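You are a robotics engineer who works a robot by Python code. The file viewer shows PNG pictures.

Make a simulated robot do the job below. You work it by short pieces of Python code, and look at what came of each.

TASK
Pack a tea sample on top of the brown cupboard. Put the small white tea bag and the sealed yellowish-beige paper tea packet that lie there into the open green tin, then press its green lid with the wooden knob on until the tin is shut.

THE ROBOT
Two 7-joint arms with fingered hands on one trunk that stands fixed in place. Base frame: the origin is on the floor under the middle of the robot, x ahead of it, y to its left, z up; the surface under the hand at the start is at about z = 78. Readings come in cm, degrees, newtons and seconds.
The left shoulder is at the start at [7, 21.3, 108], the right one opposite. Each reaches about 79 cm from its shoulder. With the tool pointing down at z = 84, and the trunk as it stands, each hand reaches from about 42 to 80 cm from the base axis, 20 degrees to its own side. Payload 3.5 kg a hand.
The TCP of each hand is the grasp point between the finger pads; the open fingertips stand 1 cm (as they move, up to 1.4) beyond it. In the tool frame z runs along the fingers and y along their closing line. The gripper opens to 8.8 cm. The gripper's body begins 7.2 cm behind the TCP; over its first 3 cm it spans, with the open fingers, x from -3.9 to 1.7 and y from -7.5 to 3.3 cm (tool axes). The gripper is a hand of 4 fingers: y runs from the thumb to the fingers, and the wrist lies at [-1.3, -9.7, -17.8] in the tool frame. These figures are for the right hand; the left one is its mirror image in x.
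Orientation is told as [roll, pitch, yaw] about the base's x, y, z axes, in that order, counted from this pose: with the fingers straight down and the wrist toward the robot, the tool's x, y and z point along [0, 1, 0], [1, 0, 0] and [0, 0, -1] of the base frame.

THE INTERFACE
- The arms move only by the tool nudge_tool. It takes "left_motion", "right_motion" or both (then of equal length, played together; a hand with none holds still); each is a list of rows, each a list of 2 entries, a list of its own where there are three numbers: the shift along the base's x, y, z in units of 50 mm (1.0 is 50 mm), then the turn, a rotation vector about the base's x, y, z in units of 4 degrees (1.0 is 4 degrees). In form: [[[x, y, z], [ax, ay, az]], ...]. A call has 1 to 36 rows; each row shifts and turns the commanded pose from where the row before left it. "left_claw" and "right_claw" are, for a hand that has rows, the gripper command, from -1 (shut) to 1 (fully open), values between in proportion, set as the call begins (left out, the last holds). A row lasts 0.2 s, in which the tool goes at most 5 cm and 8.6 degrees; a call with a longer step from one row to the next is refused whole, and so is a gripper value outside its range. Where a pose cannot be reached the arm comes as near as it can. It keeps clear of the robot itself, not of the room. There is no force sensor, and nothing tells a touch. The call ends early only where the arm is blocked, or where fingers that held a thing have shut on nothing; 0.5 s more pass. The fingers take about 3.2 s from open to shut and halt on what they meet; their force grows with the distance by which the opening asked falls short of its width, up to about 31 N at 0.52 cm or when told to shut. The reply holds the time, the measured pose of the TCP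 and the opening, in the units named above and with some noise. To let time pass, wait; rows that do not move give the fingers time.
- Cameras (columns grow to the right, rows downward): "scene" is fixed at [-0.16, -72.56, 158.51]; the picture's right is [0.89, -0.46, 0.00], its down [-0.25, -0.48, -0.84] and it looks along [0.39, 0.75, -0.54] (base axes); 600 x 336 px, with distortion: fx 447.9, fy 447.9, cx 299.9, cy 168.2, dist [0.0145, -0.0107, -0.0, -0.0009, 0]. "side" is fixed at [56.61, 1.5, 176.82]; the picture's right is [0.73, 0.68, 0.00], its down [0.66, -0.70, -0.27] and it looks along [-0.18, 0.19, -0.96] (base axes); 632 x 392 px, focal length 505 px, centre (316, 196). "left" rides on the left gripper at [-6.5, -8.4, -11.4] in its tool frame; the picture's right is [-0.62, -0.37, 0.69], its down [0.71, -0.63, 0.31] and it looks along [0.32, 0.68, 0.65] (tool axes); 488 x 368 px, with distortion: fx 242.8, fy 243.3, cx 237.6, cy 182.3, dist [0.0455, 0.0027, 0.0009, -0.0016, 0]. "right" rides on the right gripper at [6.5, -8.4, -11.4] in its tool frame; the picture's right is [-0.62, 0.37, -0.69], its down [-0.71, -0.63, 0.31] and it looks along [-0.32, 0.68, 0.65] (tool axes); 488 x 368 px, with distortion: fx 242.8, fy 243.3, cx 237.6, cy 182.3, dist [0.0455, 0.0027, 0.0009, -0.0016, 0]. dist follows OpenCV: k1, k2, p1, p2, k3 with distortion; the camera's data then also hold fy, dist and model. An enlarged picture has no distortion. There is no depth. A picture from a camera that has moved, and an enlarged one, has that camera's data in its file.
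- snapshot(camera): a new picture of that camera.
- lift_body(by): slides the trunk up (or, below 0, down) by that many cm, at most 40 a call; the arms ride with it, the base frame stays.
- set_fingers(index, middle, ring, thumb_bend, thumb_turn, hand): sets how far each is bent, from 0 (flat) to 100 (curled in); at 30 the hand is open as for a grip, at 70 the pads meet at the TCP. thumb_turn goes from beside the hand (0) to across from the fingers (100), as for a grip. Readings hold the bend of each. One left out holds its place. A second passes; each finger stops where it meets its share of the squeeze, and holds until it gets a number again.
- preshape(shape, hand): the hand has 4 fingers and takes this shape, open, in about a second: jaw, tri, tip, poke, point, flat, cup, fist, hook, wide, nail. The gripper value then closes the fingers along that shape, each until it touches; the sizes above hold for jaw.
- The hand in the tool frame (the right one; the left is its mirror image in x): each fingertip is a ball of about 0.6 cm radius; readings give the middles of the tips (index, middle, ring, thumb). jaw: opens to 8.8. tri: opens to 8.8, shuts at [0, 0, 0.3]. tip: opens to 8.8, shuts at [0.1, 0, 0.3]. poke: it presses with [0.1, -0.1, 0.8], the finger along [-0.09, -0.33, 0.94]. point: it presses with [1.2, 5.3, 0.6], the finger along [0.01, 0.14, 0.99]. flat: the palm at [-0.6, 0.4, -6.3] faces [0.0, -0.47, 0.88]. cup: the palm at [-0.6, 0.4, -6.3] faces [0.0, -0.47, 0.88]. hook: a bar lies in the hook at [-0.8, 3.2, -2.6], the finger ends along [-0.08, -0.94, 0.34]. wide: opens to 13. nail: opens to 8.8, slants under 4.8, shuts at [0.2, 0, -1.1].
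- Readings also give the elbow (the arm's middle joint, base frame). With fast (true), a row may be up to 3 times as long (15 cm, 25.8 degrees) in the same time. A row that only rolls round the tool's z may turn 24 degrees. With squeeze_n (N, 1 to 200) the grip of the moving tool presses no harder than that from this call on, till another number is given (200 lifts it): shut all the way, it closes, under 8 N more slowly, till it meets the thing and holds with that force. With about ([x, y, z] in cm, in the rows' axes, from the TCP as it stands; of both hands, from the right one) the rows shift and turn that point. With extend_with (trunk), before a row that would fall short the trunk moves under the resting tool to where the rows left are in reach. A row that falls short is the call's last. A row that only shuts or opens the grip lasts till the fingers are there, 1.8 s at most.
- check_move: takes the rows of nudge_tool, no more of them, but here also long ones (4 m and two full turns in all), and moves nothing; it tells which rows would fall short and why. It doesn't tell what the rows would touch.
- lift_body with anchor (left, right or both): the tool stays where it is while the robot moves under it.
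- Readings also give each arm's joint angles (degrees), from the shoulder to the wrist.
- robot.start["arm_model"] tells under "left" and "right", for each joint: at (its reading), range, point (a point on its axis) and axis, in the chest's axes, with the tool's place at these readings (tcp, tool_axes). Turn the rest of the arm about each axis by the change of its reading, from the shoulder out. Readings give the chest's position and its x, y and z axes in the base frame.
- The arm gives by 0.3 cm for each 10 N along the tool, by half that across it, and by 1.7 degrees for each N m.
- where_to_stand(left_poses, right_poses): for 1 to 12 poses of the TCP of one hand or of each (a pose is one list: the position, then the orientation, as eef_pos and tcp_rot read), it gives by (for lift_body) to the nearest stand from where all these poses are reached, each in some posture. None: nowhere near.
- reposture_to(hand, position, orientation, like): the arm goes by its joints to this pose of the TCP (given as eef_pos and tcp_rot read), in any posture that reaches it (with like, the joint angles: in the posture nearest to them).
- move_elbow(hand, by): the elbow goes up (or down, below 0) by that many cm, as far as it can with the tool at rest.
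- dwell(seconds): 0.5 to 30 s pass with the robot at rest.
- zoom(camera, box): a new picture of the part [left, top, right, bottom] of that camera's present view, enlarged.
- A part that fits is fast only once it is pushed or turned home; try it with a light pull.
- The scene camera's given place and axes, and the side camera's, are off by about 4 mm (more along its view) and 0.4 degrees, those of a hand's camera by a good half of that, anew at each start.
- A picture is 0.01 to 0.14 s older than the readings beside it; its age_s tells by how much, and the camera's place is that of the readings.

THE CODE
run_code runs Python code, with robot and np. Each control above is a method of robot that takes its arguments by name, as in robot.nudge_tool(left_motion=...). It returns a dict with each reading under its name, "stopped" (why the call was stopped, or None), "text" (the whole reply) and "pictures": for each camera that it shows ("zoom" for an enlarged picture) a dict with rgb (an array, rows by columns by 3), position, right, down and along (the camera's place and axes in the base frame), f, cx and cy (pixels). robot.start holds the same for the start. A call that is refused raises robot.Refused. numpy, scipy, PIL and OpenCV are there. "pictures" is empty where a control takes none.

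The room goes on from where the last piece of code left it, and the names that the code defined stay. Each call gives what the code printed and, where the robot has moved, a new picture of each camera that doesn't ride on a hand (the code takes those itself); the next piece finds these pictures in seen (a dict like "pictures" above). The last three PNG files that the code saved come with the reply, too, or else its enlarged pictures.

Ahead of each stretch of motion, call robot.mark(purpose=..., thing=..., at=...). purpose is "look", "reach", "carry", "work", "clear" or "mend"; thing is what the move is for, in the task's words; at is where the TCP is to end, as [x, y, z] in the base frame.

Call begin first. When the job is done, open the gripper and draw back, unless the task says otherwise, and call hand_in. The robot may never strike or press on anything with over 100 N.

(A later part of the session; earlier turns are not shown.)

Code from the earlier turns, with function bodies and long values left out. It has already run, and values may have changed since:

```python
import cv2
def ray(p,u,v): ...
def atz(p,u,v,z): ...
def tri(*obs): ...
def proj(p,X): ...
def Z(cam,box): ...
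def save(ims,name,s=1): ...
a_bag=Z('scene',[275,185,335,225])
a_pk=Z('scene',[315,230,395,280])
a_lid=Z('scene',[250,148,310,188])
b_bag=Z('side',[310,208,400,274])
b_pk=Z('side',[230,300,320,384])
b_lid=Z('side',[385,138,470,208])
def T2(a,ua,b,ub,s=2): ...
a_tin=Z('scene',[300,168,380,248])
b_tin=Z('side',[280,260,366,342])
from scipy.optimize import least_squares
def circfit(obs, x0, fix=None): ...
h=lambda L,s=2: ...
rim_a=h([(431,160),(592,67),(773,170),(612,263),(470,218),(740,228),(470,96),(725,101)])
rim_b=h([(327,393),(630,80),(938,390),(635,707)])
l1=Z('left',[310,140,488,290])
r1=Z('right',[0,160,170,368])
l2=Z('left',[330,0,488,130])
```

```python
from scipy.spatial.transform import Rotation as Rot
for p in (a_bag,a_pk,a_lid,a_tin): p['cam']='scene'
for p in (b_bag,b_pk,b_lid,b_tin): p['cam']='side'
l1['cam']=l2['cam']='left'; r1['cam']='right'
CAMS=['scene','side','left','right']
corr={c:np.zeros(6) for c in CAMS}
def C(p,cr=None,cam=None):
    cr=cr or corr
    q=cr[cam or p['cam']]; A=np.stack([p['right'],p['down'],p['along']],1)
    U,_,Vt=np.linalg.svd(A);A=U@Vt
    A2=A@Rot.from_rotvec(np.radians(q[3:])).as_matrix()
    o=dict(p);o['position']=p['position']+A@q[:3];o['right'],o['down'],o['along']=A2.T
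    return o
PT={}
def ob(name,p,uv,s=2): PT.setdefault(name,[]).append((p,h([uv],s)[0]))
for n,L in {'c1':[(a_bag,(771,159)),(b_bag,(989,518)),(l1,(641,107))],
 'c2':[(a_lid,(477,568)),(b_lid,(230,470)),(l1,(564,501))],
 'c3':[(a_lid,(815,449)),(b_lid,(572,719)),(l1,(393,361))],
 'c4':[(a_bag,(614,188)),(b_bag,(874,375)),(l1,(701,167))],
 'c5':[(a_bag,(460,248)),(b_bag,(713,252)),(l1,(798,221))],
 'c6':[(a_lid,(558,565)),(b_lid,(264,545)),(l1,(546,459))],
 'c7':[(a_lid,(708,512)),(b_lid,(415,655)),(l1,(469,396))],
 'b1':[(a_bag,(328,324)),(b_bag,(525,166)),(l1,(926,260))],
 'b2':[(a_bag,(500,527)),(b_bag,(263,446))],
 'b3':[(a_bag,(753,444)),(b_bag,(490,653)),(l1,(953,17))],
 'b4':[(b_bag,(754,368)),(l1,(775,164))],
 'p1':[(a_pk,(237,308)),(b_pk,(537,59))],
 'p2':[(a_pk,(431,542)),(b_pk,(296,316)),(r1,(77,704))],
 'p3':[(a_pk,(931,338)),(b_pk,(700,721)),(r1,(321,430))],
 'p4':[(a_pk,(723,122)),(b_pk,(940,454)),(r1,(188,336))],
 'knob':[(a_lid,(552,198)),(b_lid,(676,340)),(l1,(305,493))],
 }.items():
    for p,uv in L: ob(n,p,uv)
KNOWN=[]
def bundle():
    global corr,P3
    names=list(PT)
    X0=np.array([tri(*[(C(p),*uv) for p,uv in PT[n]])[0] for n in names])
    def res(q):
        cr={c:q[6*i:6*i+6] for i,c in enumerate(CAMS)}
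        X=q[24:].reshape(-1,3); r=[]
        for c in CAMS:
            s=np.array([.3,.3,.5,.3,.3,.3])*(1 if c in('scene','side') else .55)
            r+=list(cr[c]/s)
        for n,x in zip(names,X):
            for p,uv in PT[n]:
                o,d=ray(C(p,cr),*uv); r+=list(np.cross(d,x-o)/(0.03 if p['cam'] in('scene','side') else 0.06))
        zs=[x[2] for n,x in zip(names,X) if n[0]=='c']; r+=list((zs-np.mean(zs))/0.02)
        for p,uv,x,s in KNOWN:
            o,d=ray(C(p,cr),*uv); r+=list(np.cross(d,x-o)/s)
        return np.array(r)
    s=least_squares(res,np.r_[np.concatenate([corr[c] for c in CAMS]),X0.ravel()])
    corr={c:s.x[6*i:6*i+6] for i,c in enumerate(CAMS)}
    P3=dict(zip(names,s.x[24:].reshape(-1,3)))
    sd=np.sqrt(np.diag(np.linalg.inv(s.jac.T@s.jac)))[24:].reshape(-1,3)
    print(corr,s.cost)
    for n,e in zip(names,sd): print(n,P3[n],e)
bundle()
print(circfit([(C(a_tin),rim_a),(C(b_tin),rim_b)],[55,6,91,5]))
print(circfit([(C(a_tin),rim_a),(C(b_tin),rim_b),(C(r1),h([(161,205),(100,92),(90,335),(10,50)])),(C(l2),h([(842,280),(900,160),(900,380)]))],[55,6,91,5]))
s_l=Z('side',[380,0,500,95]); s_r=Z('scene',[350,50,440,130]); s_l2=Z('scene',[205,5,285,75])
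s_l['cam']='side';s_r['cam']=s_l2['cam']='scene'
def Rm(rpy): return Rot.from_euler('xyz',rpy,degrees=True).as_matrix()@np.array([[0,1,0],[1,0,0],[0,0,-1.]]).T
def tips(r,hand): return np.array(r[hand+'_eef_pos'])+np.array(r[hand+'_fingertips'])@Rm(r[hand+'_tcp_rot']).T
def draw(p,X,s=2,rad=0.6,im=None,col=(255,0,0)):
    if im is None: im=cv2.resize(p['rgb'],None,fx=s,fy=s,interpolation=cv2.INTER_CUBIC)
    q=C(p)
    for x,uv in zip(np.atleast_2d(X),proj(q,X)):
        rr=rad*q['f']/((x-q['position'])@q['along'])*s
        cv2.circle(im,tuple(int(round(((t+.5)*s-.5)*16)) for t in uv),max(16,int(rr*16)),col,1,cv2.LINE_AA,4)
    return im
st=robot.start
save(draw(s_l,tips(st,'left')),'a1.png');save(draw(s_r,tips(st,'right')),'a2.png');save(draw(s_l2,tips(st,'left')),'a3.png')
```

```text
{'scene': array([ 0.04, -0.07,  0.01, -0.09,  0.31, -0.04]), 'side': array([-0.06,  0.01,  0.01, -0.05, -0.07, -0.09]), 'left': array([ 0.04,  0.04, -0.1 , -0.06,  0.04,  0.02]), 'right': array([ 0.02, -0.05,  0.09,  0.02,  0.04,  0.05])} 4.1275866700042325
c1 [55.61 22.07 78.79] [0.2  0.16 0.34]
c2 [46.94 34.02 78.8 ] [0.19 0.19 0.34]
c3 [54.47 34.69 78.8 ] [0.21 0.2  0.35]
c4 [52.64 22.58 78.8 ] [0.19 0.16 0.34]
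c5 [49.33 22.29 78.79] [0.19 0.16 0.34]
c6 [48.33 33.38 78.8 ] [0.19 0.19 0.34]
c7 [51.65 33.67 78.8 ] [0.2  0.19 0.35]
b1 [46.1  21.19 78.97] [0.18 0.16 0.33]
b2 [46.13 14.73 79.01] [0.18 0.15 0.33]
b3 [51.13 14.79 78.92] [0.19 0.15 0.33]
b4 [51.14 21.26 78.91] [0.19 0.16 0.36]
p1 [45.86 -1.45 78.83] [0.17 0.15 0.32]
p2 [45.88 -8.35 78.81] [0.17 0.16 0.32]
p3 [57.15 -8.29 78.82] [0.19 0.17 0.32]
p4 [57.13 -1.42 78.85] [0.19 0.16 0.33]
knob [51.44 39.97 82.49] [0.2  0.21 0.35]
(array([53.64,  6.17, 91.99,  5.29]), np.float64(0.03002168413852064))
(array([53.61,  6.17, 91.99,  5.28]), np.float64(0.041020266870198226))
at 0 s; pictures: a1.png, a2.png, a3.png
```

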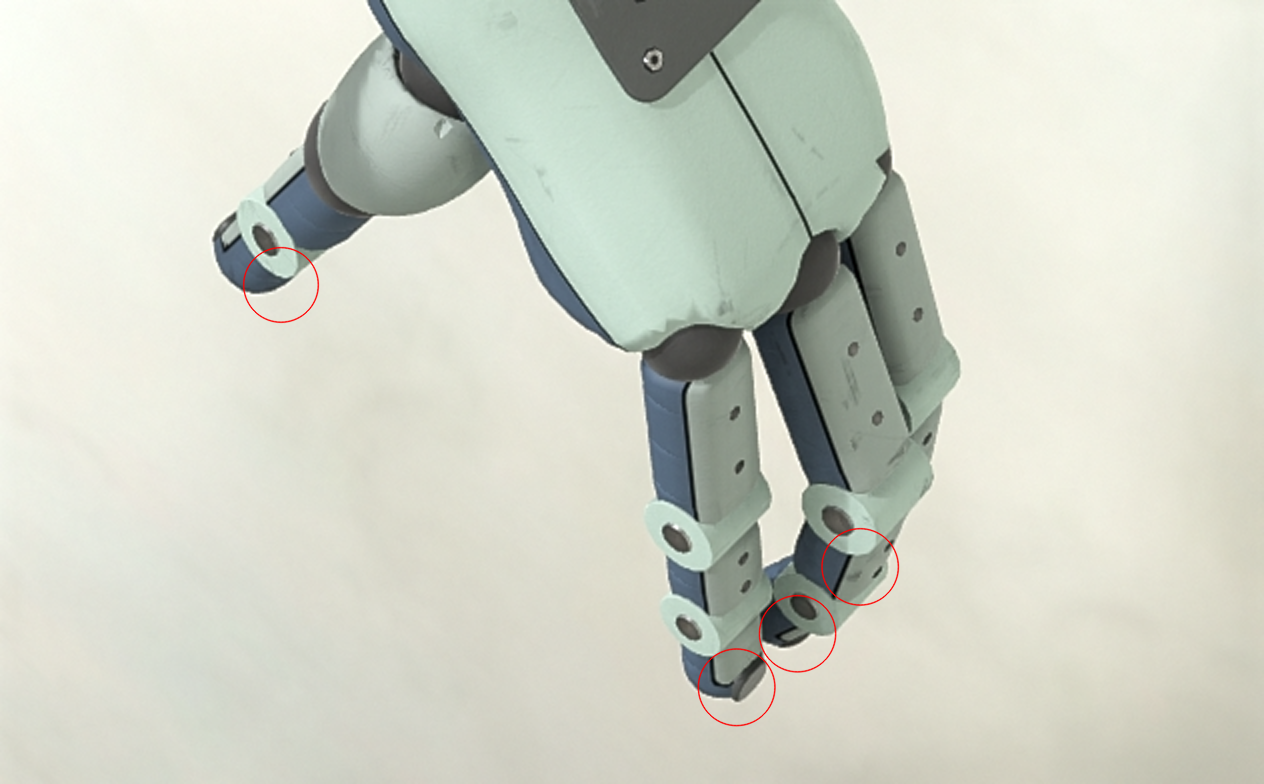

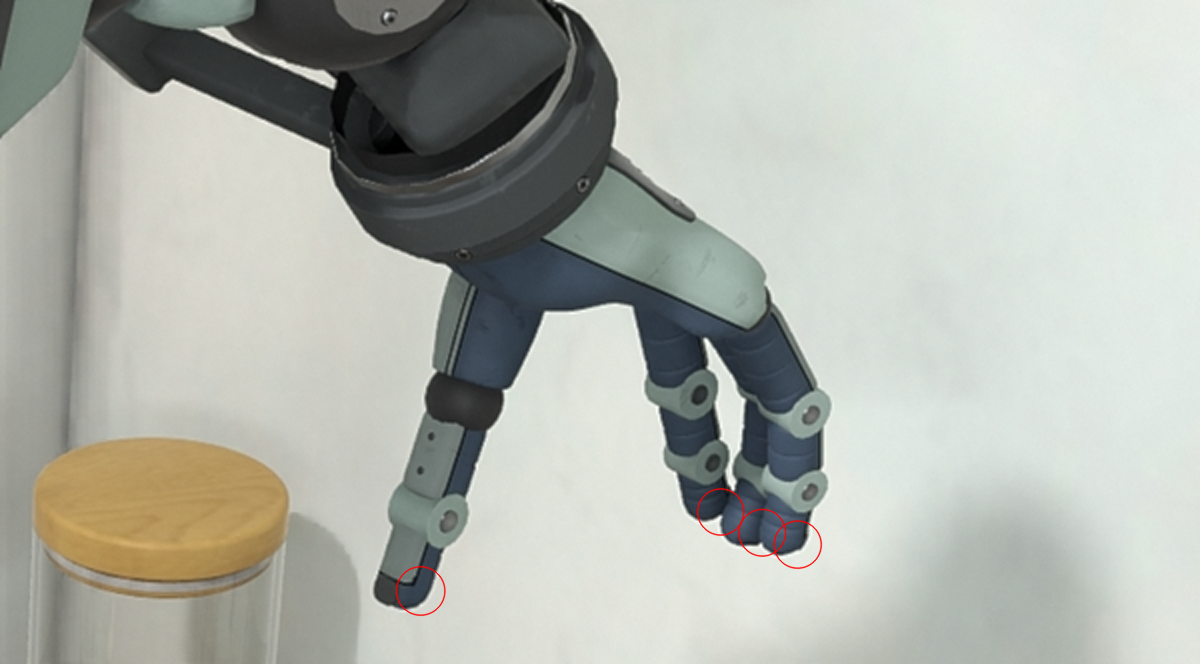

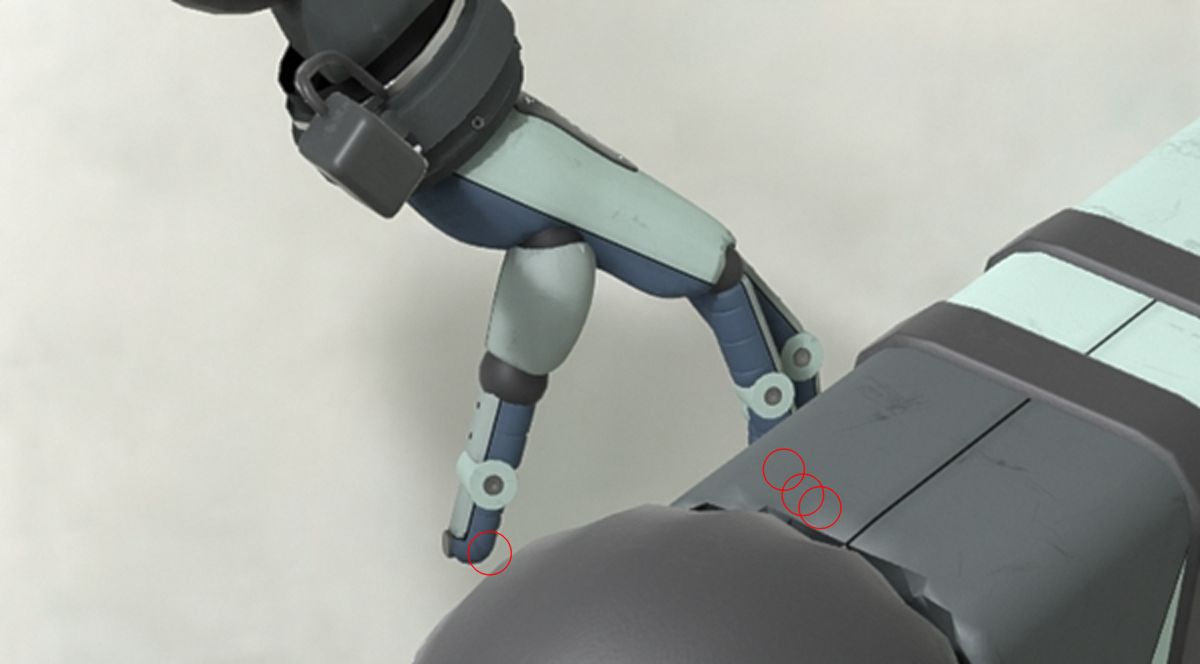

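```python
hl=Z('left',[150,130,350,360]);hr=Z('right',[135,130,335,360]);hl['cam']='left';hr['cam']='right'
save(draw(hl,tips(st,'left')),'a1.png');save(draw(hr,tips(st,'right')),'a2.png')
tl=tips(st,'left');tr=tips(st,'right')
KNOWN[:]=[(s_l,h([(256,255)])[0],tl[3],.15),(s_l,h([(722,660)])[0],tl[0],.15),(s_l,h([(790,612)])[0],tl[1],.2),
(s_r,h([(406,583)])[0],tr[3],.15),(s_r,h([(704,496)])[0],tr[0],.15),(s_r,h([(745,521)])[0],tr[1],.15),(s_r,h([(783,530)])[0],tr[2],.15),(s_l2,h([(471,541)])[0],tl[3],.15)]
bundle()
print(circfit([(C(a_tin),rim_a),(C(b_tin),rim_b)],[55,6,91,5]))
```

```text
{'scene': array([ 0.22,  0.03, -0.06, -0.18,  0.4 ,  0.1 ]), 'side': array([ 0.09,  0.22,  0.05, -0.13, -0.03,  0.07]), 'left': array([ 0.11, -0.03,  0.24,  0.04,  0.04,  0.05]), 'right': array([ 0.05, -0.07,  0.36,  0.04,  0.12,  0.07])} 9.41712886270817
c1 [56.01 22.   78.28] [0.11 0.12 0.19]
c2 [47.34 34.02 78.28] [0.11 0.14 0.19]
c3 [54.9  34.67 78.28] [0.11 0.14 0.19]
c4 [53.03 22.52 78.29] [0.11 0.12 0.18]
c5 [49.7  22.24 78.29] [0.1  0.12 0.18]
c6 [48.73 33.37 78.29] [0.11 0.14 0.19]
c7 [52.06 33.65 78.29] [0.11 0.14 0.19]
b1 [46.46 21.14 78.48] [0.1  0.12 0.18]
b2 [46.47 14.66 78.52] [0.1  0.11 0.18]
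b3 [51.49 14.7  78.43] [0.11 0.11 0.18]
b4 [51.51 21.2  78.43] [0.11 0.12 0.23]
p1 [46.16 -1.59 78.36] [0.11 0.11 0.18]
p2 [46.15 -8.51 78.36] [0.12 0.12 0.18]
p3 [57.46 -8.48 78.35] [0.12 0.12 0.18]
p4 [57.46 -1.58 78.36] [0.12 0.11 0.18]
knob [51.88 39.99 81.98] [0.11 0.15 0.19]
(array([53.99,  6.05, 91.56,  5.3 ]), np.float64(0.03127073199611946))
at 0 s; pictures: a1.png, a2.png
```

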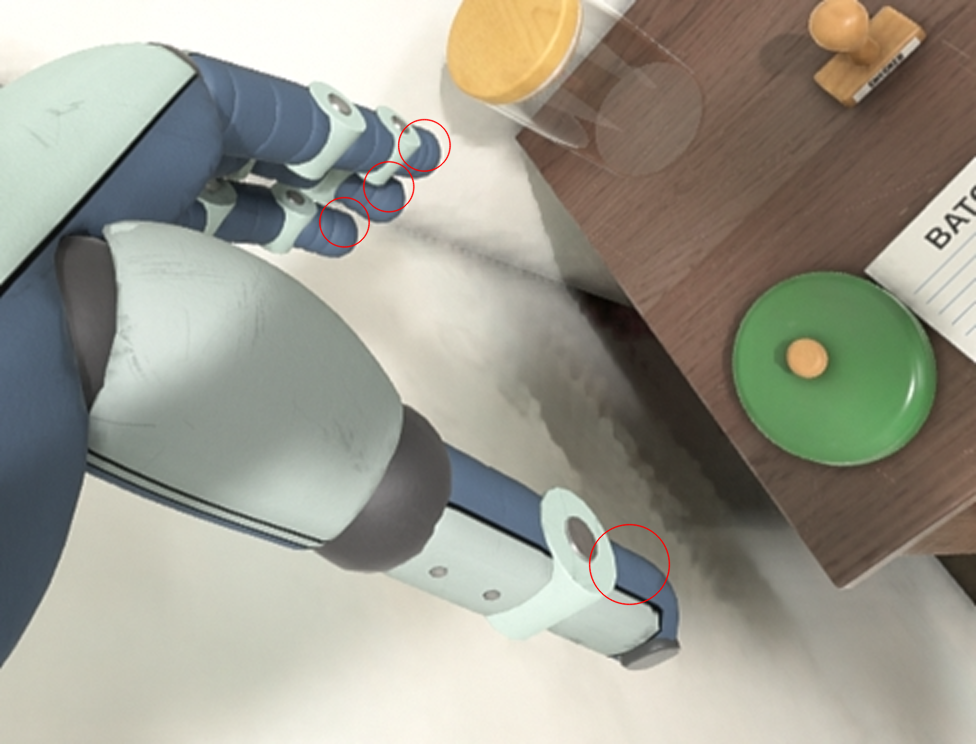

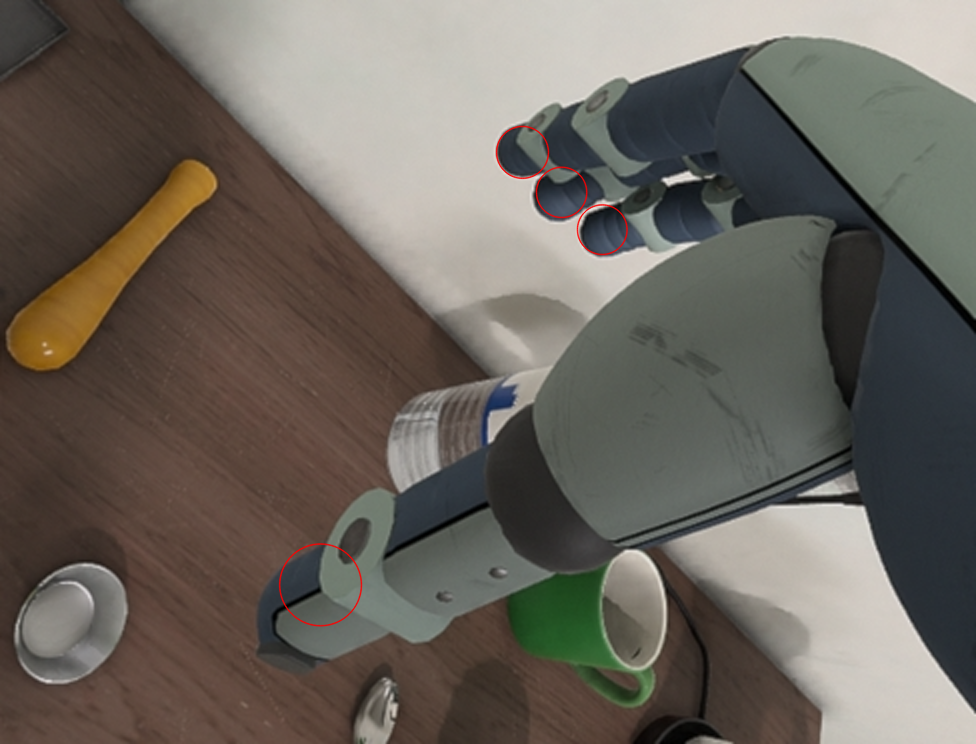

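```python
KNOWN[:]=[k for i,k in enumerate(KNOWN) if i not in (0,3,7)]
bundle()
def ortho(p,x0,x1,y0,y1,z,res=0.04):
    xs=np.arange(x1,x0,-res);ys=np.arange(y1,y0,-res)
    G=np.stack(np.meshgrid(xs,ys,indexing='ij'),-1)
    X=np.c_[G.reshape(-1,2),np.full(G.size//2,z)]
    q=C(p)
    if 'dist' in q: uv=proj(q,X)
    else:
        Y=X-q['position'];w=Y@q['along'];uv=np.c_[Y@q['right']/w*q['f']+q['cx'],Y@q['down']/w*q['f']+q['cy']]
    uv=uv.reshape(G.shape).astype(np.float32)
    return cv2.remap(p['rgb'],uv[...,0],uv[...,1],cv2.INTER_CUBIC)
def hp(im):
    g=im.astype(np.float32).mean(2);g=cv2.GaussianBlur(g,(0,0),1)-cv2.GaussianBlur(g,(0,0),6);return (g-g.mean())/g.std()
def zscan(p,q,box,zs=np.arange(77,79.5,.05)):
    sc=[(hp(ortho(p,*box,z))*hp(ortho(q,*box,z))).mean() for z in zs];i=np.argmax(sc);return round(zs[i],2),round(float(sc[i]),2)
print(zscan(a_pk,b_pk,(49,57,-1.2,0.2)),zscan(a_pk,b_pk,(43.5,45.7,-6,2)),zscan(a_bag,b_bag,(52.5,55,17,21)),zscan(a_bag,b_bag,(44,50,10.5,14)),zscan(a_bag,b_bag,(43.5,45.8,14,22)),zscan(a_lid,b_lid,(56,60,31,35)))
for p,uv in [(b_pk,(378,0)),(b_pk,(198,188)),(b_bag,(383,0)),(b_bag,(0,402)),(b_lid,(333,0)),(b_lid,(0,347)),(b_lid,(770,0)),(b_lid,(1263,408))]: print(atz(C(p),*h([uv])[0],78.1))
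z1=Z('scene',[322,245,358,275]);z2=Z('scene',[285,195,320,222]);z3=Z('right',[0,245,90,368])
save(z1,'a1.png',2);save(z2,'a2.png',2);save(z3,'a3.png',2)
```

```text
{'scene': array([ 0.22,  0.1 , -0.27, -0.17,  0.37,  0.09]), 'side': array([ 0.02,  0.23, -0.04, -0.1 , -0.03,  0.03]), 'left': array([ 0.11, -0.  ,  0.16,  0.  ,  0.05,  0.05]), 'right': array([ 0.06, -0.03,  0.32,  0.02,  0.12,  0.04])} 7.568303084926336
c1 [55.93 21.99 78.27] [0.12 0.13 0.22]
c2 [47.24 34.03 78.27] [0.12 0.15 0.22]
c3 [54.81 34.68 78.27] [0.12 0.15 0.22]
c4 [52.95 22.52 78.27] [0.12 0.13 0.22]
c5 [49.61 22.23 78.27] [0.12 0.13 0.22]
c6 [48.63 33.38 78.27] [0.12 0.15 0.22]
c7 [51.97 33.66 78.27] [0.12 0.15 0.22]
b1 [46.37 21.13 78.46] [0.12 0.12 0.21]
b2 [46.38 14.64 78.5 ] [0.12 0.12 0.21]
b3 [51.41 14.68 78.41] [0.12 0.12 0.21]
b4 [51.43 21.19 78.41] [0.12 0.13 0.25]
p1 [46.08 -1.62 78.33] [0.12 0.12 0.2 ]
p2 [46.08 -8.56 78.33] [0.13 0.12 0.2 ]
p3 [57.4  -8.52 78.32] [0.13 0.12 0.2 ]
p4 [57.4  -1.61 78.33] [0.13 0.12 0.2 ]
knob [51.78 40.   81.98] [0.12 0.16 0.23]
(np.float64(78.0), 0.94) (np.float64(78.05), 0.12) (np.float64(78.05), 0.45) (np.float64(78.05), 0.09) (np.float64(78.05), 0.96) (np.float64(79.0), 0.01)
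[42.82 -3.02 78.1 ]
[42.81 -8.17 78.1 ]
[42.62 21.69 78.1 ]
[42.62 12.25 78.1 ]
[42.62 42.36 78.1 ]
[42.59 32.99 78.1 ]
[48.58 47.94 78.1 ]
[60.26 47.9  78.1 ]
at 0 s; pictures: a1.png, a2.png, a3.png
```

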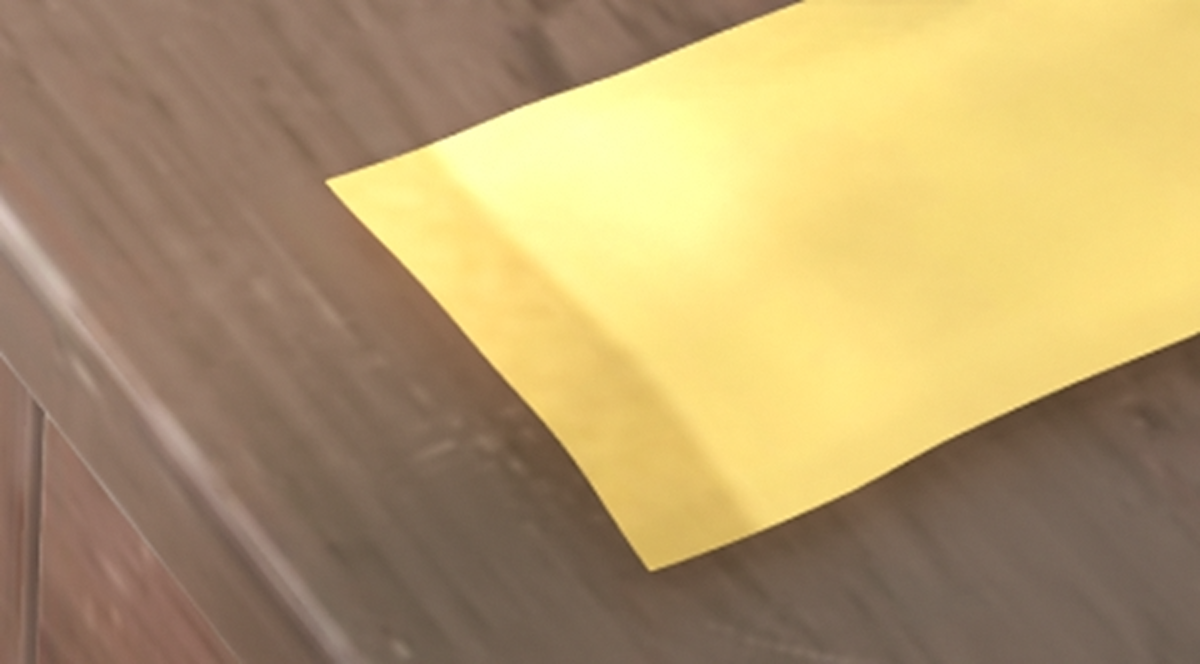

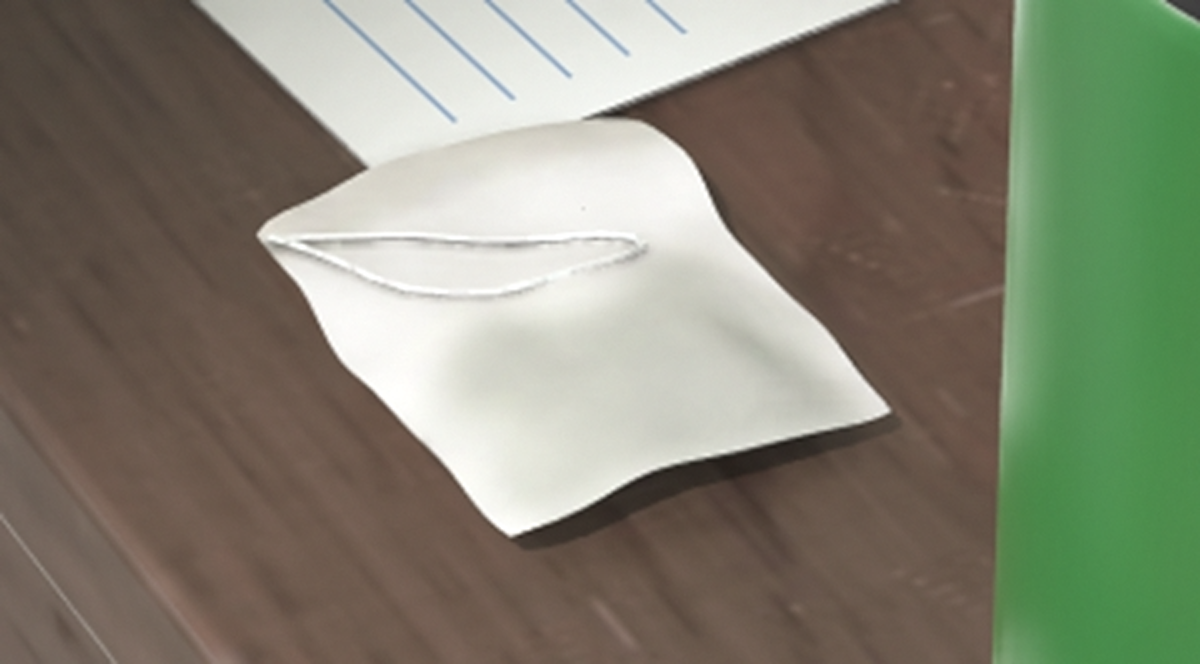

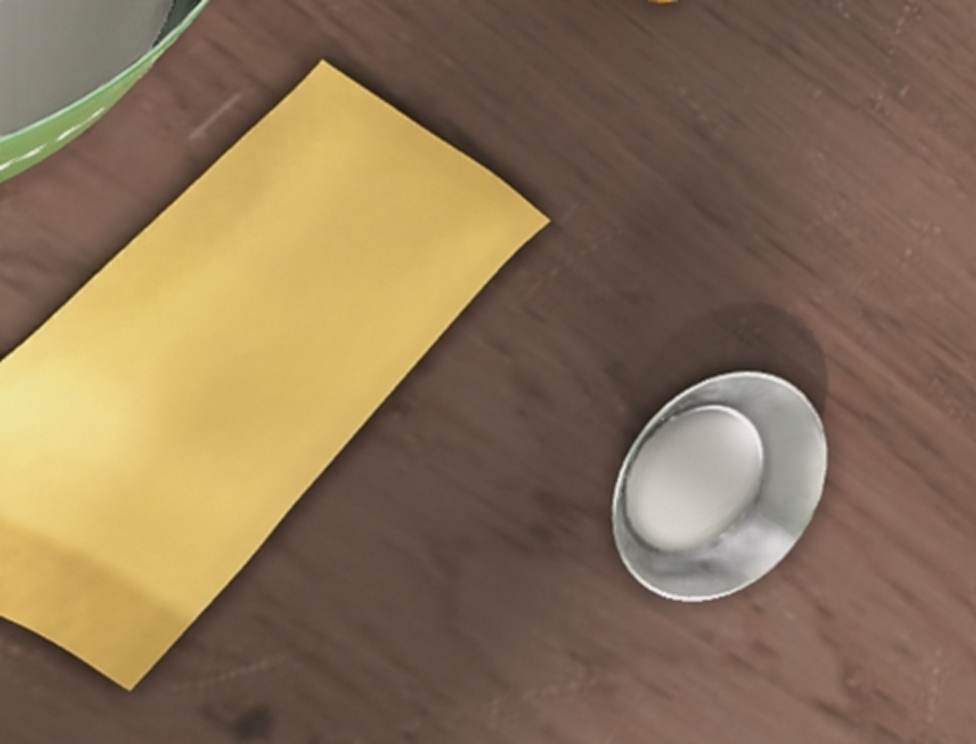

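```python
from scipy.spatial.transform import Slerp, RotationSpline
from scipy.interpolate import CubicSpline, PchipInterpolator
TIN=circfit([(C(a_tin),rim_a),(C(b_tin),rim_b)],[55,6,91,5])[0];print('tin',TIN)
sd=dict(st['pictures']['side'],cam='side');sc=dict(st['pictures']['scene'],cam='scene')
print('wall',atz(C(sd),272,72,0),atz(C(sd),372,160,0),'back',atz(C(sd),500,345,78))
print('jar',tri((C(sd),549,241),(C(sc),342,109)),'stamp',tri((C(sd),435,266),(C(sc),335,166)))
print('cup',tri((C(r1),210,292),(C(sc),390,271)),'pestle',tri((C(r1),194,133),(C(sc),395,235)),'bottle',atz(C(sc),507,295,78))
def fk(hand,q,chest=np.array([0.18,0.06,107.93])):
    m=st['arm_model'][hand];R=np.eye(3);t=np.zeros(3);pts=[]
    for a0,p,ax,qq in zip(m['at'],m['point'],m['axis'],q):
        p=np.array(p);pts.append(R@p+t)
        r=Rot.from_rotvec(np.array(ax)/np.linalg.norm(ax)*np.radians(qq-a0)).as_matrix()
        t=t+R@(p-r@p);R=R@r
    A=np.array(st['chest axes']).T
    return chest+A@(R@np.array(m['tcp'])+t),A@R@np.array(m['tool_axes']).T,chest+np.array(pts)@A.T
CMD={hd:(np.array(st[hd+'_eef_pos'],float),Rm([0,0,0])) for hd in('left','right')}
def path(hand,wps,v=3.0,w=6.0,start=None,n=None):
    """smooth rows through waypoints [(pos,R or None)], at most about v cm and w degrees a row"""
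    p0,R0=start or CMD[hand];P=[p0];Rs=[R0]
    for p,R in wps: P.append(np.array(p,float));Rs.append(Rs[-1] if R is None else R)
    P=np.array(P);RR=Rot.from_matrix(np.array(Rs))
    d=np.maximum(np.linalg.norm(np.diff(P,axis=0),axis=1)/v,np.degrees((RR[1:]*RR[:-1].inv()).magnitude())/w)+1e-6
    s=np.r_[0,np.cumsum(d)]
    n=n or max(1,int(np.ceil(s[-1]+min(3,s[-1]*.6))))
    k=np.arange(n)+.5;vel=np.minimum(1,np.minimum(k/2.5,(n-k)/3.5));u=np.r_[0,np.cumsum(vel)];u=np.clip(u/u[-1]*s[-1],0,s[-1])
    pp=PchipInterpolator(s,P)(u);rr=Slerp(s,RR)(u)
    rows=[[list(map(float,(pp[i+1]-pp[i])/5)),list(map(float,np.degrees((rr[i+1]*rr[i].inv()).as_rotvec())/4))] for i in range(n)]
    return rows,(P[-1],Rs[-1])
def show(r,hands):
    print('t',r['time'],'stopped',r['stopped'],'chest',r['chest position'])
    for hd in hands:
        print(hd,{k[len(hd)+1:]:r[k] for k in r if k.startswith(hd+'_')})
def go(hand,wps,claw=None,v=3.0,w=6.0,n=None,**kw):
    global last
    rows,end=path(hand,wps,v,w,n=n)
    a={hand+'_motion':rows}
    if claw is not None:a[hand+'_claw']=claw
    last=robot.nudge_tool(**a,**kw);CMD[hand]=end
    show(last,[hand])
    if last['stopped']: print(last['text'])
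    return last
def chk(hand,wps,start=None):
    p,R=start or CMD[hand];rows=[]
    for p2,R2 in wps:
        R2=R if R2 is None else R2;p2=np.array(p2,float)
        rows.append([list(map(float,(p2-p)/5)),list(map(float,np.degrees(Rot.from_matrix(R2@R.T).as_rotvec())/4))]);p,R=p2,R2
    r=robot.check_move(**{hand+'_motion':rows});print(r['text']);return r
r=chk('left',[([48.9,18,88],None),([48.9,18,79.3],None),([48.9,18,96],None),([53.9,6,96],None),([53.9,6,89],None),([53.9,6,97],None),([51.8,40,90],None),([51.8,40,82],None),([52,35,99],None),([53.9,6,99],None),([53.9,6,94],None)])
print(r.keys())
Rg=Rm([0,0,90])
def Rin(yaw,tilt): return Rot.from_euler('z',yaw,degrees=True).as_matrix()@Rot.from_euler('y',90-tilt,degrees=True).as_matrix()@np.array([[0,0,1],[0,-1,0],[1,0,0.]]).T
for yaw in (30,60,90,120,150):
    print(yaw);chk('right',[([48.5,-5,88],Rg),([48.5,-5,79.3],None),([48.5,-6,92],None),([53.9,6,103],Rin(yaw,80)),([53.9,6,96],None)])
```

```text
tin [53.92  6.02 91.55  5.31]
wall [-23.11  61.49   0.  ] [29.32 60.89  0.  ] back [83.29 23.47 78.  ]
jar (array([74.33, 37.63, 96.18]), [0.02, 0.02]) stamp (array([64.43, 24.95, 84.35]), [0.02, 0.02])
cup (array([ 54.5 , -15.92,  80.87]), [0.05, 0.05]) pestle (array([64.27, -5.45, 79.91]), [0.12, 0.12]) bottle [ 75.79 -32.49  78.  ]
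every row is in reach
left fingertips at the last pose, as now bent (base frame): [[58.7, 5.4, 93.9], [58.8, 6.8, 93.8], [58.8, 8.2, 94.1], [48.8, 5.9, 94.0]]
dict_keys(['stopped', 'text', 'every row is in reach', 'left fingertips at the last pose, as now bent (base frame)', 'pictures'])
30
every row is in reach
right fingertips at the last pose, as now bent (base frame): [[56.5, 1.8, 96.5], [56.4, 1.7, 95.1], [55.9, 1.4, 93.8], [51.4, 10.3, 96.0]]
60
every row is in reach
right fingertips at the last pose, as now bent (base frame): [[58.2, 3.7, 96.5], [58.2, 3.5, 95.1], [57.9, 3.1, 93.8], [49.5, 8.5, 96.0]]
90
every row is in reach
right fingertips at the last pose, as now bent (base frame): [[58.7, 6.2, 96.5], [58.8, 6.1, 95.1], [58.8, 5.5, 93.8], [48.8, 6.0, 96.0]]
120
every row is in reach
right fingertips at the last pose, as now bent (base frame): [[57.9, 8.6, 96.5], [58.0, 8.5, 95.1], [58.3, 8.1, 93.8], [49.4, 3.5, 96.0]]
150
every row is in reach
right fingertips at the last pose, as now bent (base frame): [[56.0, 10.3, 96.5], [56.1, 10.3, 95.1], [56.6, 10.0, 93.8], [51.2, 1.6, 96.0]]
at 0 s; pictures: scene, side
```

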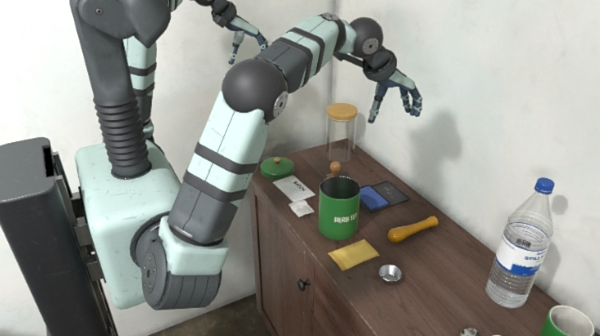

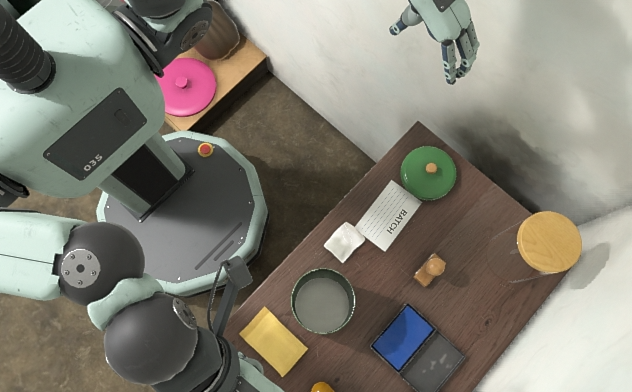

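```python
cl=lambda g: g/4.4-1
robot.mark(purpose='reach',thing='small white tea bag',at=[48.9,17.8,79.4])
r=robot.preshape(shape='tri',hand='left');show(r,['left'])
r=go('left',[([48.6,19.5,93],None),([48.9,17.8,83],None)],claw=cl(6.8),v=3.6)
def snap(cam): return dict(robot.snapshot(camera=cam)['pictures'][cam],cam=cam)
def Z(cam,box): return dict(robot.zoom(camera=cam,box=[int(b) for b in box])['pictures']['zoom'],cam=cam)
L1=snap('left')
save(draw(L1,np.array([P3[k] for k in P3 if k[0] in 'cb']),rad=.1,im=draw(L1,tips(r,'left'))),'a1.png')
```

```text
t 0.9 stopped None chest [0.17, 0.06, 107.93]
left {'eef_pos': [43.01, 36.99, 118.11], 'tcp_rot': [-0.1, 0.1, 0.0], 'finger_gap': 8.62, 'shape': 'tri', 'bend': [31.0, 30.0, 92.0, 30.0, 97.0], 'fingertips': [[-0.68, 4.88, 0.19], [0.68, 5.03, 0.25], [2.18, -0.59, -4.18], [-0.02, -4.93, 0.13]], 'joint angles': [169.9, -7.8, -57.7, 96.0, -60.2, -39.5, 3.5], 'elbow': [13.75, 19.62, 136.57]}
t 2.9 stopped None chest [0.17, 0.03, 107.98]
left {'eef_pos': [45.28, 29.86, 111.86], 'tcp_rot': [-0.1, 0.1, 0.0], 'finger_gap': 6.9, 'shape': 'tri', 'bend': [39.0, 39.0, 95.0, 39.0, 98.0], 'fingertips': [[-0.67, 3.98, 0.3], [0.7, 3.92, 0.23], [2.11, -0.61, -4.55], [-0.04, -4.03, 0.39]], 'joint angles': [165.7, -19.9, -52.6, 110.5, -56.8, -26.3, 3.8], 'elbow': [15.84, 13.45, 135.25]}
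at 3 s; pictures: scene, side, a1.png
```

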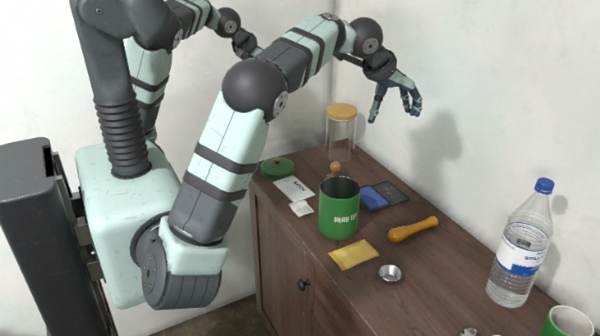

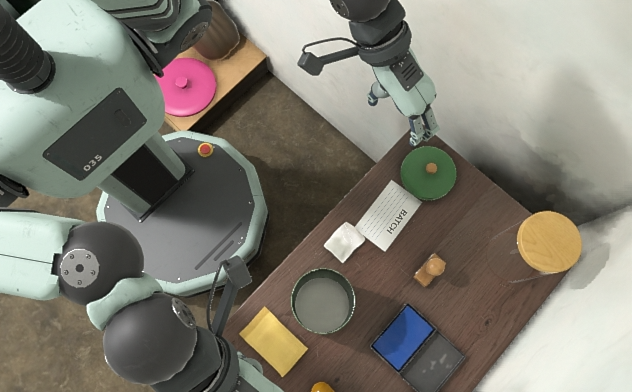

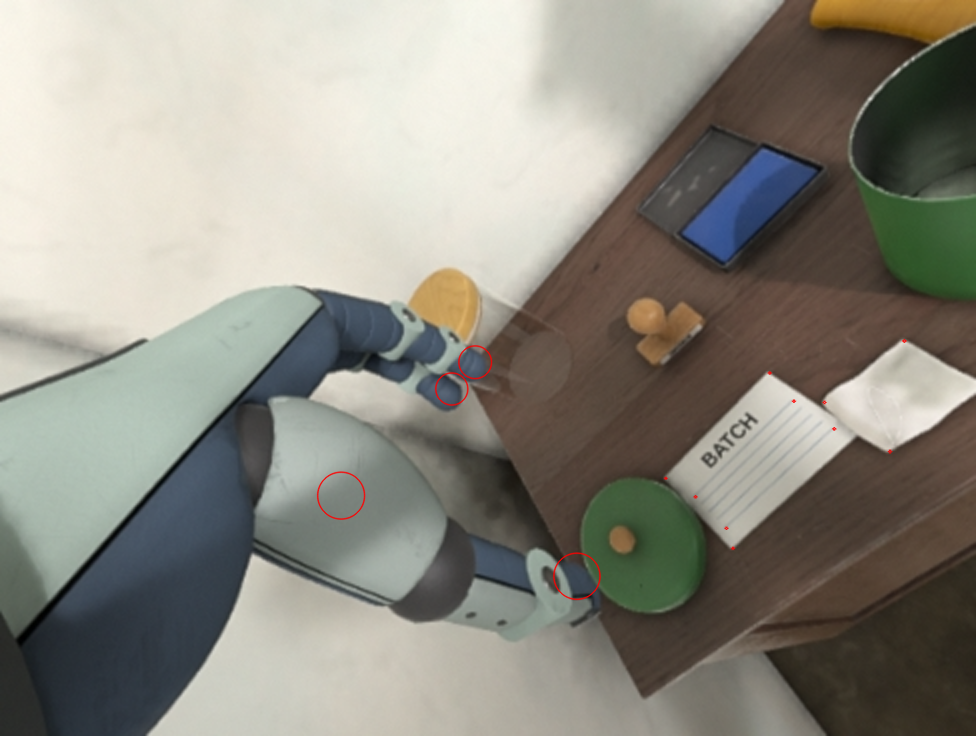

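```python
print(last['text'])
```

```text
time: 2.9
left_eef_pos: [45.28, 29.86, 111.86]
left_tcp_rot: [-0.1, 0.1, 0.0]
left_finger_gap: 6.9
left_shape: tri
left_bend: [39.0, 39.0, 95.0, 39.0, 98.0]
left_fingertips: [[-0.67, 3.98, 0.3], [0.7, 3.92, 0.23], [2.11, -0.61, -4.55], [-0.04, -4.03, 0.39]]
left_joint angles: [165.7, -19.9, -52.6, 110.5, -56.8, -26.3, 3.8]
left_elbow: [15.84, 13.45, 135.25]
left hand out of reach, approached as far as the arm can: row 4 (row 4: the arm would meet the robot's body; short by 0.7 cm and 0.0 degrees)
right_eef_pos: [57.19, -6.51, 117.06]
right_tcp_rot: [-0.1, 0.1, 0.0]
right_finger_gap: 8.78
right_shape: jaw
right_bend: [30.0, 30.0, 30.0, 30.0, 97.0]
right_fingertips: [[0.49, 4.86, 0.29], [-0.96, 5.02, 0.3], [-2.31, 4.99, 0.05], [-0.01, -5.05, 0.07]]
right_joint angles: [155.1, -1.8, 36.6, 69.5, 45.4, -43.8, -14.4]
right_elbow: [21.43, -18.51, 133.88]
left joints allow a turn about the tool's z of: [80.0, 0.0]
trunk travel left (down, up): [-64.3, 19.7]
chest position: [0.17, 0.03, 107.98]
chest axes: [[1.0, 0.0, -0.0025], [0.0, 1.0, -0.0005], [0.0025, 0.0005, 1.0]]
at 3 s; pictures: none, as the robot has not moved
```

```python
def sync(hand,r=None,R=None):
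    r=r or last;CMD[hand]=(np.array(r[hand+'_eef_pos'],float),Rm(r[hand+'_tcp_rot']) if R is None else R)
sync('left',R=Rm([0,0,0]))
def show(r,hands):
    skip=[h_ for h_ in('left_','right_') if h_[:-1] not in hands]+['trunk','chest axes']
    print('stopped',r['stopped'],'|',' | '.join(l for l in r['text'].split('\n') if not l.startswith(tuple(skip))))
def swivel(hand,q):
    _,_,P=fk(hand,q);s,e,w=P[1],P[3],P[5];a=(w-s)/np.linalg.norm(w-s)
    dn=np.array([0,0,-1.]);dn-=a*(a@dn);dn/=np.linalg.norm(dn);out=np.cross(a,dn)*(1 if hand=='left' else -1)
    return np.degrees(np.arctan2((e-s)@out,(e-s)@dn))
def ik(hand,p,R,q0,sw=None):
    lo,hi=np.array(st['arm_model'][hand]['range']).T
    def res(q):
        pp,RR,_=fk(hand,q);r=np.r_[pp-p,np.degrees(Rot.from_matrix(RR@R.T).as_rotvec())*.3,(q-q0)*1e-3]
        return r if sw is None else np.r_[r,((swivel(hand,q)-sw+180)%360-180)*.05]
    s=least_squares(res,np.clip(q0,lo+.01,hi-.01),bounds=(lo,hi));return s.x,np.linalg.norm(s.fun[:6])
q0=np.array(last['left_joint angles']);print(fk('left',q0)[0],swivel('left',q0))
R0=Rm([0,0,0])
np.set_printoptions(precision=1,linewidth=200)
for p in ([48.9,19,92],[48.9,17.8,79.4],[53.9,6,96],[51.8,40,82]):
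    q=q0;print(p)
    for sw in range(160,19,-20):
        q,e=ik('left',np.array(p),R0,q,sw);print(sw,q,round(e,2),fk('left',q)[2][3],round(swivel('left',q)))
```

```text
[ 44.91  29.86 111.98] -151.0587870394558
[48.9, 19, 92]
160 [152.4  17.2  17.7 124.6  23.5   7.4  -4.5] 0.0 [ 22.5  29.1 131.9] 160
140 [143.3  33.2  37.  123.6  45.4  10.2 -10.4] 0.0 [ 24.1  36.  127.1] 140
120 [126.1  44.7  63.  122.1  66.4  14.8 -15.5] 0.0 [ 26.1  40.2 120.3] 120
100 [105.1  48.2  91.3 120.5  84.   20.1 -19. ] 0.04 [ 27.9  41.4 113.7] 102
80 [103.3  49.2  93.5 120.4  84.   20.4 -20.4] 0.31 [ 27.8  41.7 113. ] 101
60 [101.4  50.1  95.8 120.4  84.   20.8 -21.8] 0.59 [ 27.6  42.  112.4] 99
40 [ 99.3  50.9  98.2 120.4  84.   21.1 -23.3] 0.87 [ 27.4  42.4 111.7] 97
20 [ 97.1  51.7 100.8 120.4  84.   21.5 -24.7] 1.15 [ 27.2  42.7 111. ] 96
[48.9, 17.8, 79.4]
160 [128.7  14.5  18.5 120.5  21.3  27.1  -3.9] 0.0 [ 31.1  27.8 123.8] 160
140 [120.3  30.4  36.4 119.7  38.8  30.  -12.4] 0.0 [ 30.8  34.7 119.2] 140
120 [105.   42.3  60.3 118.5  55.7  34.6 -20.3] 0.0 [ 30.   39.3 112.6] 120
100 [ 82.4  47.3  91.1 116.9  72.1  40.7 -27.4] 0.0 [ 28.9  41.  105.1] 100
80 [ 64.2  45.3 115.8 115.4  84.   46.3 -32.8] 0.11 [27.8 40.4 99.2] 84
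60 [ 58.6  45.3 122.7 115.4  84.   47.8 -37.2] 0.54 [26.9 40.5 97.5] 80
40 [ 52.1  44.6 130.7 115.4  84.   49.7 -42.3] 1.01 [25.9 40.4 95.6] 74
20 [ 44.1  42.6 140.5 115.7  84.   52.7 -48.9] 1.58 [24.5 39.9 93. ] 67
[53.9, 6, 96]
160 [143.5   4.1  39.4 103.6  38.9  -6.    4.5] 0.0 [ 26.3  21.6 130.4] 160
140 [131.2  14.3  59.  100.9  59.8   1.4  -4.9] 0.0 [ 29.9  26.1 126.1] 140
120 [116.5  19.4  80.4  97.4  78.3  11.5 -12.3] 0.0 [ 32.9  28.4 120.4] 120
100 [110.8  20.4  88.6  96.4  84.   15.8 -14.8] 0.18 [ 33.7  28.9 118. ] 112
80 [109.7  21.3  90.   96.7  84.   16.5 -15.6] 0.45 [ 33.8  29.3 117.6] 111
60 [108.6  22.1  91.4  97.   84.   17.2 -16.6] 0.73 [ 33.8  29.7 117. ] 109
40 [107.4  22.9  92.8  97.2  84.   18.  -17.5] 1.01 [ 33.9  30.1 116.5] 107
20 [106.1  23.7  94.4  97.5  84.   18.7 -18.5] 1.29 [ 33.9  30.5 116. ] 106
[51.8, 40, 82]
160 [138.3  37.2 -10.6 102.7  -3.6   3.7 -38.5] 0.0 [ 24.4  39.5 123.4] 160
140 [139.2  53.2   6.3 102.4  16.    4.6 -50.4] 0.0 [ 20.8  44.7 119.6] 140
120 [128.4  68.1  33.1 101.1  34.8   8.6 -61.8] 0.0 [ 18.2  48.1 113.8] 120
100 [ 83.5  75.8  93.1  99.   52.   15.4 -72.4] 0.0 [ 16.9  49.2 106.9] 100
80 [ 43.5  68.8 147.   96.5  66.4  23.8 -81.1] 0.01 [ 17.   48.2 100.8] 82
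60 [ 44.1  68.1 147.   95.9  67.5  24.2 -81.2] 0.17 [ 17.3  48.1 100.7] 81
40 [ 44.8  67.5 147.   95.3  68.4  24.5 -81.2] 0.33 [ 17.6  47.9 100.6] 81
20 [ 45.4  66.9 147.   94.7  69.4  24.9 -81.2] 0.48 [ 17.9  47.8 100.5] 80
at 3 s; pictures: none, as the robot has not moved
```

```python
pt=np.array([48.9,17.9,87.])
q1,e=ik('left',pt,R0,np.array([120,40,50,120,55,25,-15.]),125);print(q1,e)
for t in np.linspace(0,1,11):
    p,R,P=fk('left',q0+(q1-q0)*t);print(p,np.degrees(Rot.from_matrix(R@R0.T).as_rotvec()),P[3])
```

```text
[121.9  40.8  56.3 122.3  59.4  22.2 -13.4] 5.315304119210313e-05
[ 44.9  29.9 112. ] [-0.1 -0.1  0. ] [ 15.7  13.4 135.2]
[ 47.7  29.1 105.5] [-2.9  3.2  0.8] [ 18.3  16.1 134.8]
[49.1 27.6 99.3] [-4.8  6.1  1.3] [ 20.7  18.7 134.1]
[49.6 25.5 93.8] [-5.9  8.6  1.4] [ 22.9  21.4 132.9]
[49.3 23.1 89.3] [-6.4 10.4  1. ] [ 24.8  24.  131.4]
[48.7 20.6 86.1] [-6.4 11.3  0.3] [ 26.4  26.5 129.7]
[48.  18.4 84.1] [-6.  11.2 -0.6] [ 27.6  29.  127.7]
[47.6 16.7 83.4] [-5.3  9.9 -1.3] [ 28.3  31.5 125.7]
[47.7 15.9 83.8] [-4.1  7.5 -1.7] [ 28.7  34.  123.5]
[48.1 16.3 85. ] [-2.4  4.2 -1.3] [ 28.6  36.4 121.4]
[48.9 17.9 87. ] [-0. -0. -0.] [ 28.1  38.7 119.2]
at 3 s; pictures: none, as the robot has not moved
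```

```python
for pt,sw in [([48.9,18.5,86.],145),([48.9,19,86.],135),([48.9,18,84.],140)]:
    q1,e=ik('left',np.array(pt),R0,np.array([120,40,50,120,55,25,-15.]),sw);print(pt,sw,q1,e)
    print(np.array([fk('left',q0+(q1-q0)*t)[0] for t in np.linspace(0,1,11)]).T)
```

```text
[48.9, 18.5, 86.0] 145 [135.5  28.6  31.6 123.4  37.9  19.6  -8.9] 0.00017703014529186554
[[ 44.9  47.3  48.8  49.7  50.   49.9  49.5  49.2  48.9  48.7  48.9]
 [ 29.9  29.6  28.8  27.7  26.2  24.6  22.9  21.3  20.   19.   18.5]
 [112.  107.2 102.4  97.9  94.   90.7  88.1  86.4  85.5  85.4  86. ]]
[48.9, 19, 86.0] 135 [129.8  36.6  41.4 123.   47.1  21.3 -13. ] 0.00010031338538333481
[[ 44.9  47.4  49.   49.7  49.8  49.5  49.   48.6  48.4  48.5  48.9]
 [ 29.9  29.5  28.6  27.1  25.4  23.4  21.6  20.   18.9  18.5  19. ]
 [112.  106.5 101.1  96.1  91.9  88.5  86.1  84.8  84.4  84.8  86. ]]
[48.9, 18, 84.0] 140 [128.6  31.4  37.3 122.4  42.3  23.6 -10.3] 0.00011683843972025436
[[ 44.9  47.5  49.1  50.   50.1  49.9  49.4  48.9  48.6  48.6  48.9]
 [ 29.9  29.5  28.6  27.2  25.6  23.7  21.9  20.2  18.9  18.1  18. ]
 [112.  106.6 101.3  96.4  92.   88.5  85.8  84.   83.2  83.2  84. ]]
at 3 s; pictures: none, as the robot has not moved
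```

```python
np.set_printoptions(precision=2)
pt=np.array([48.9,18.3,85.]);q1,e=ik('left',pt,R0,np.array([120,40,50,120,55,25,-15.]),144)
robot.mark(purpose='reach',thing='small white tea bag',at=[48.9,17.8,79.2])
last=robot.reposture_to(hand='left',position=pt.tolist(),orientation=[0,0,0],like=q1.tolist());show(last,['left'])
CMD['left']=(pt,R0)
L2=snap('left')
save(draw(L2,np.array([P3[k] for k in P3 if k[0] in 'cb']),rad=.1,im=draw(L2,tips(last,'left'))),'a1.png')
l3=Z('left',[200,140,440,340]);save(l3,'a2.png',2)
```

```text
stopped None | time: 5.8 | left_eef_pos: [48.83, 18.26, 85.0] | left_tcp_rot: [-0.2, 0.0, 0.2] | left_finger_gap: 6.9 | left_shape: tri | left_bend: [39.0, 39.0, 95.0, 39.0, 98.0] | left_fingertips: [[-0.67, 3.98, 0.3], [0.7, 3.92, 0.23], [2.11, -0.61, -4.55], [-0.04, -4.03, 0.39]] | left_joint angles: [133.5, 29.0, 32.7, 124.1, 38.8, 22.0, -8.3] | left_elbow: [27.86, 34.21, 124.4] | chest position: [0.23, 0.06, 107.97]
at 6 s; pictures: scene, side, a1.png, a2.png
```

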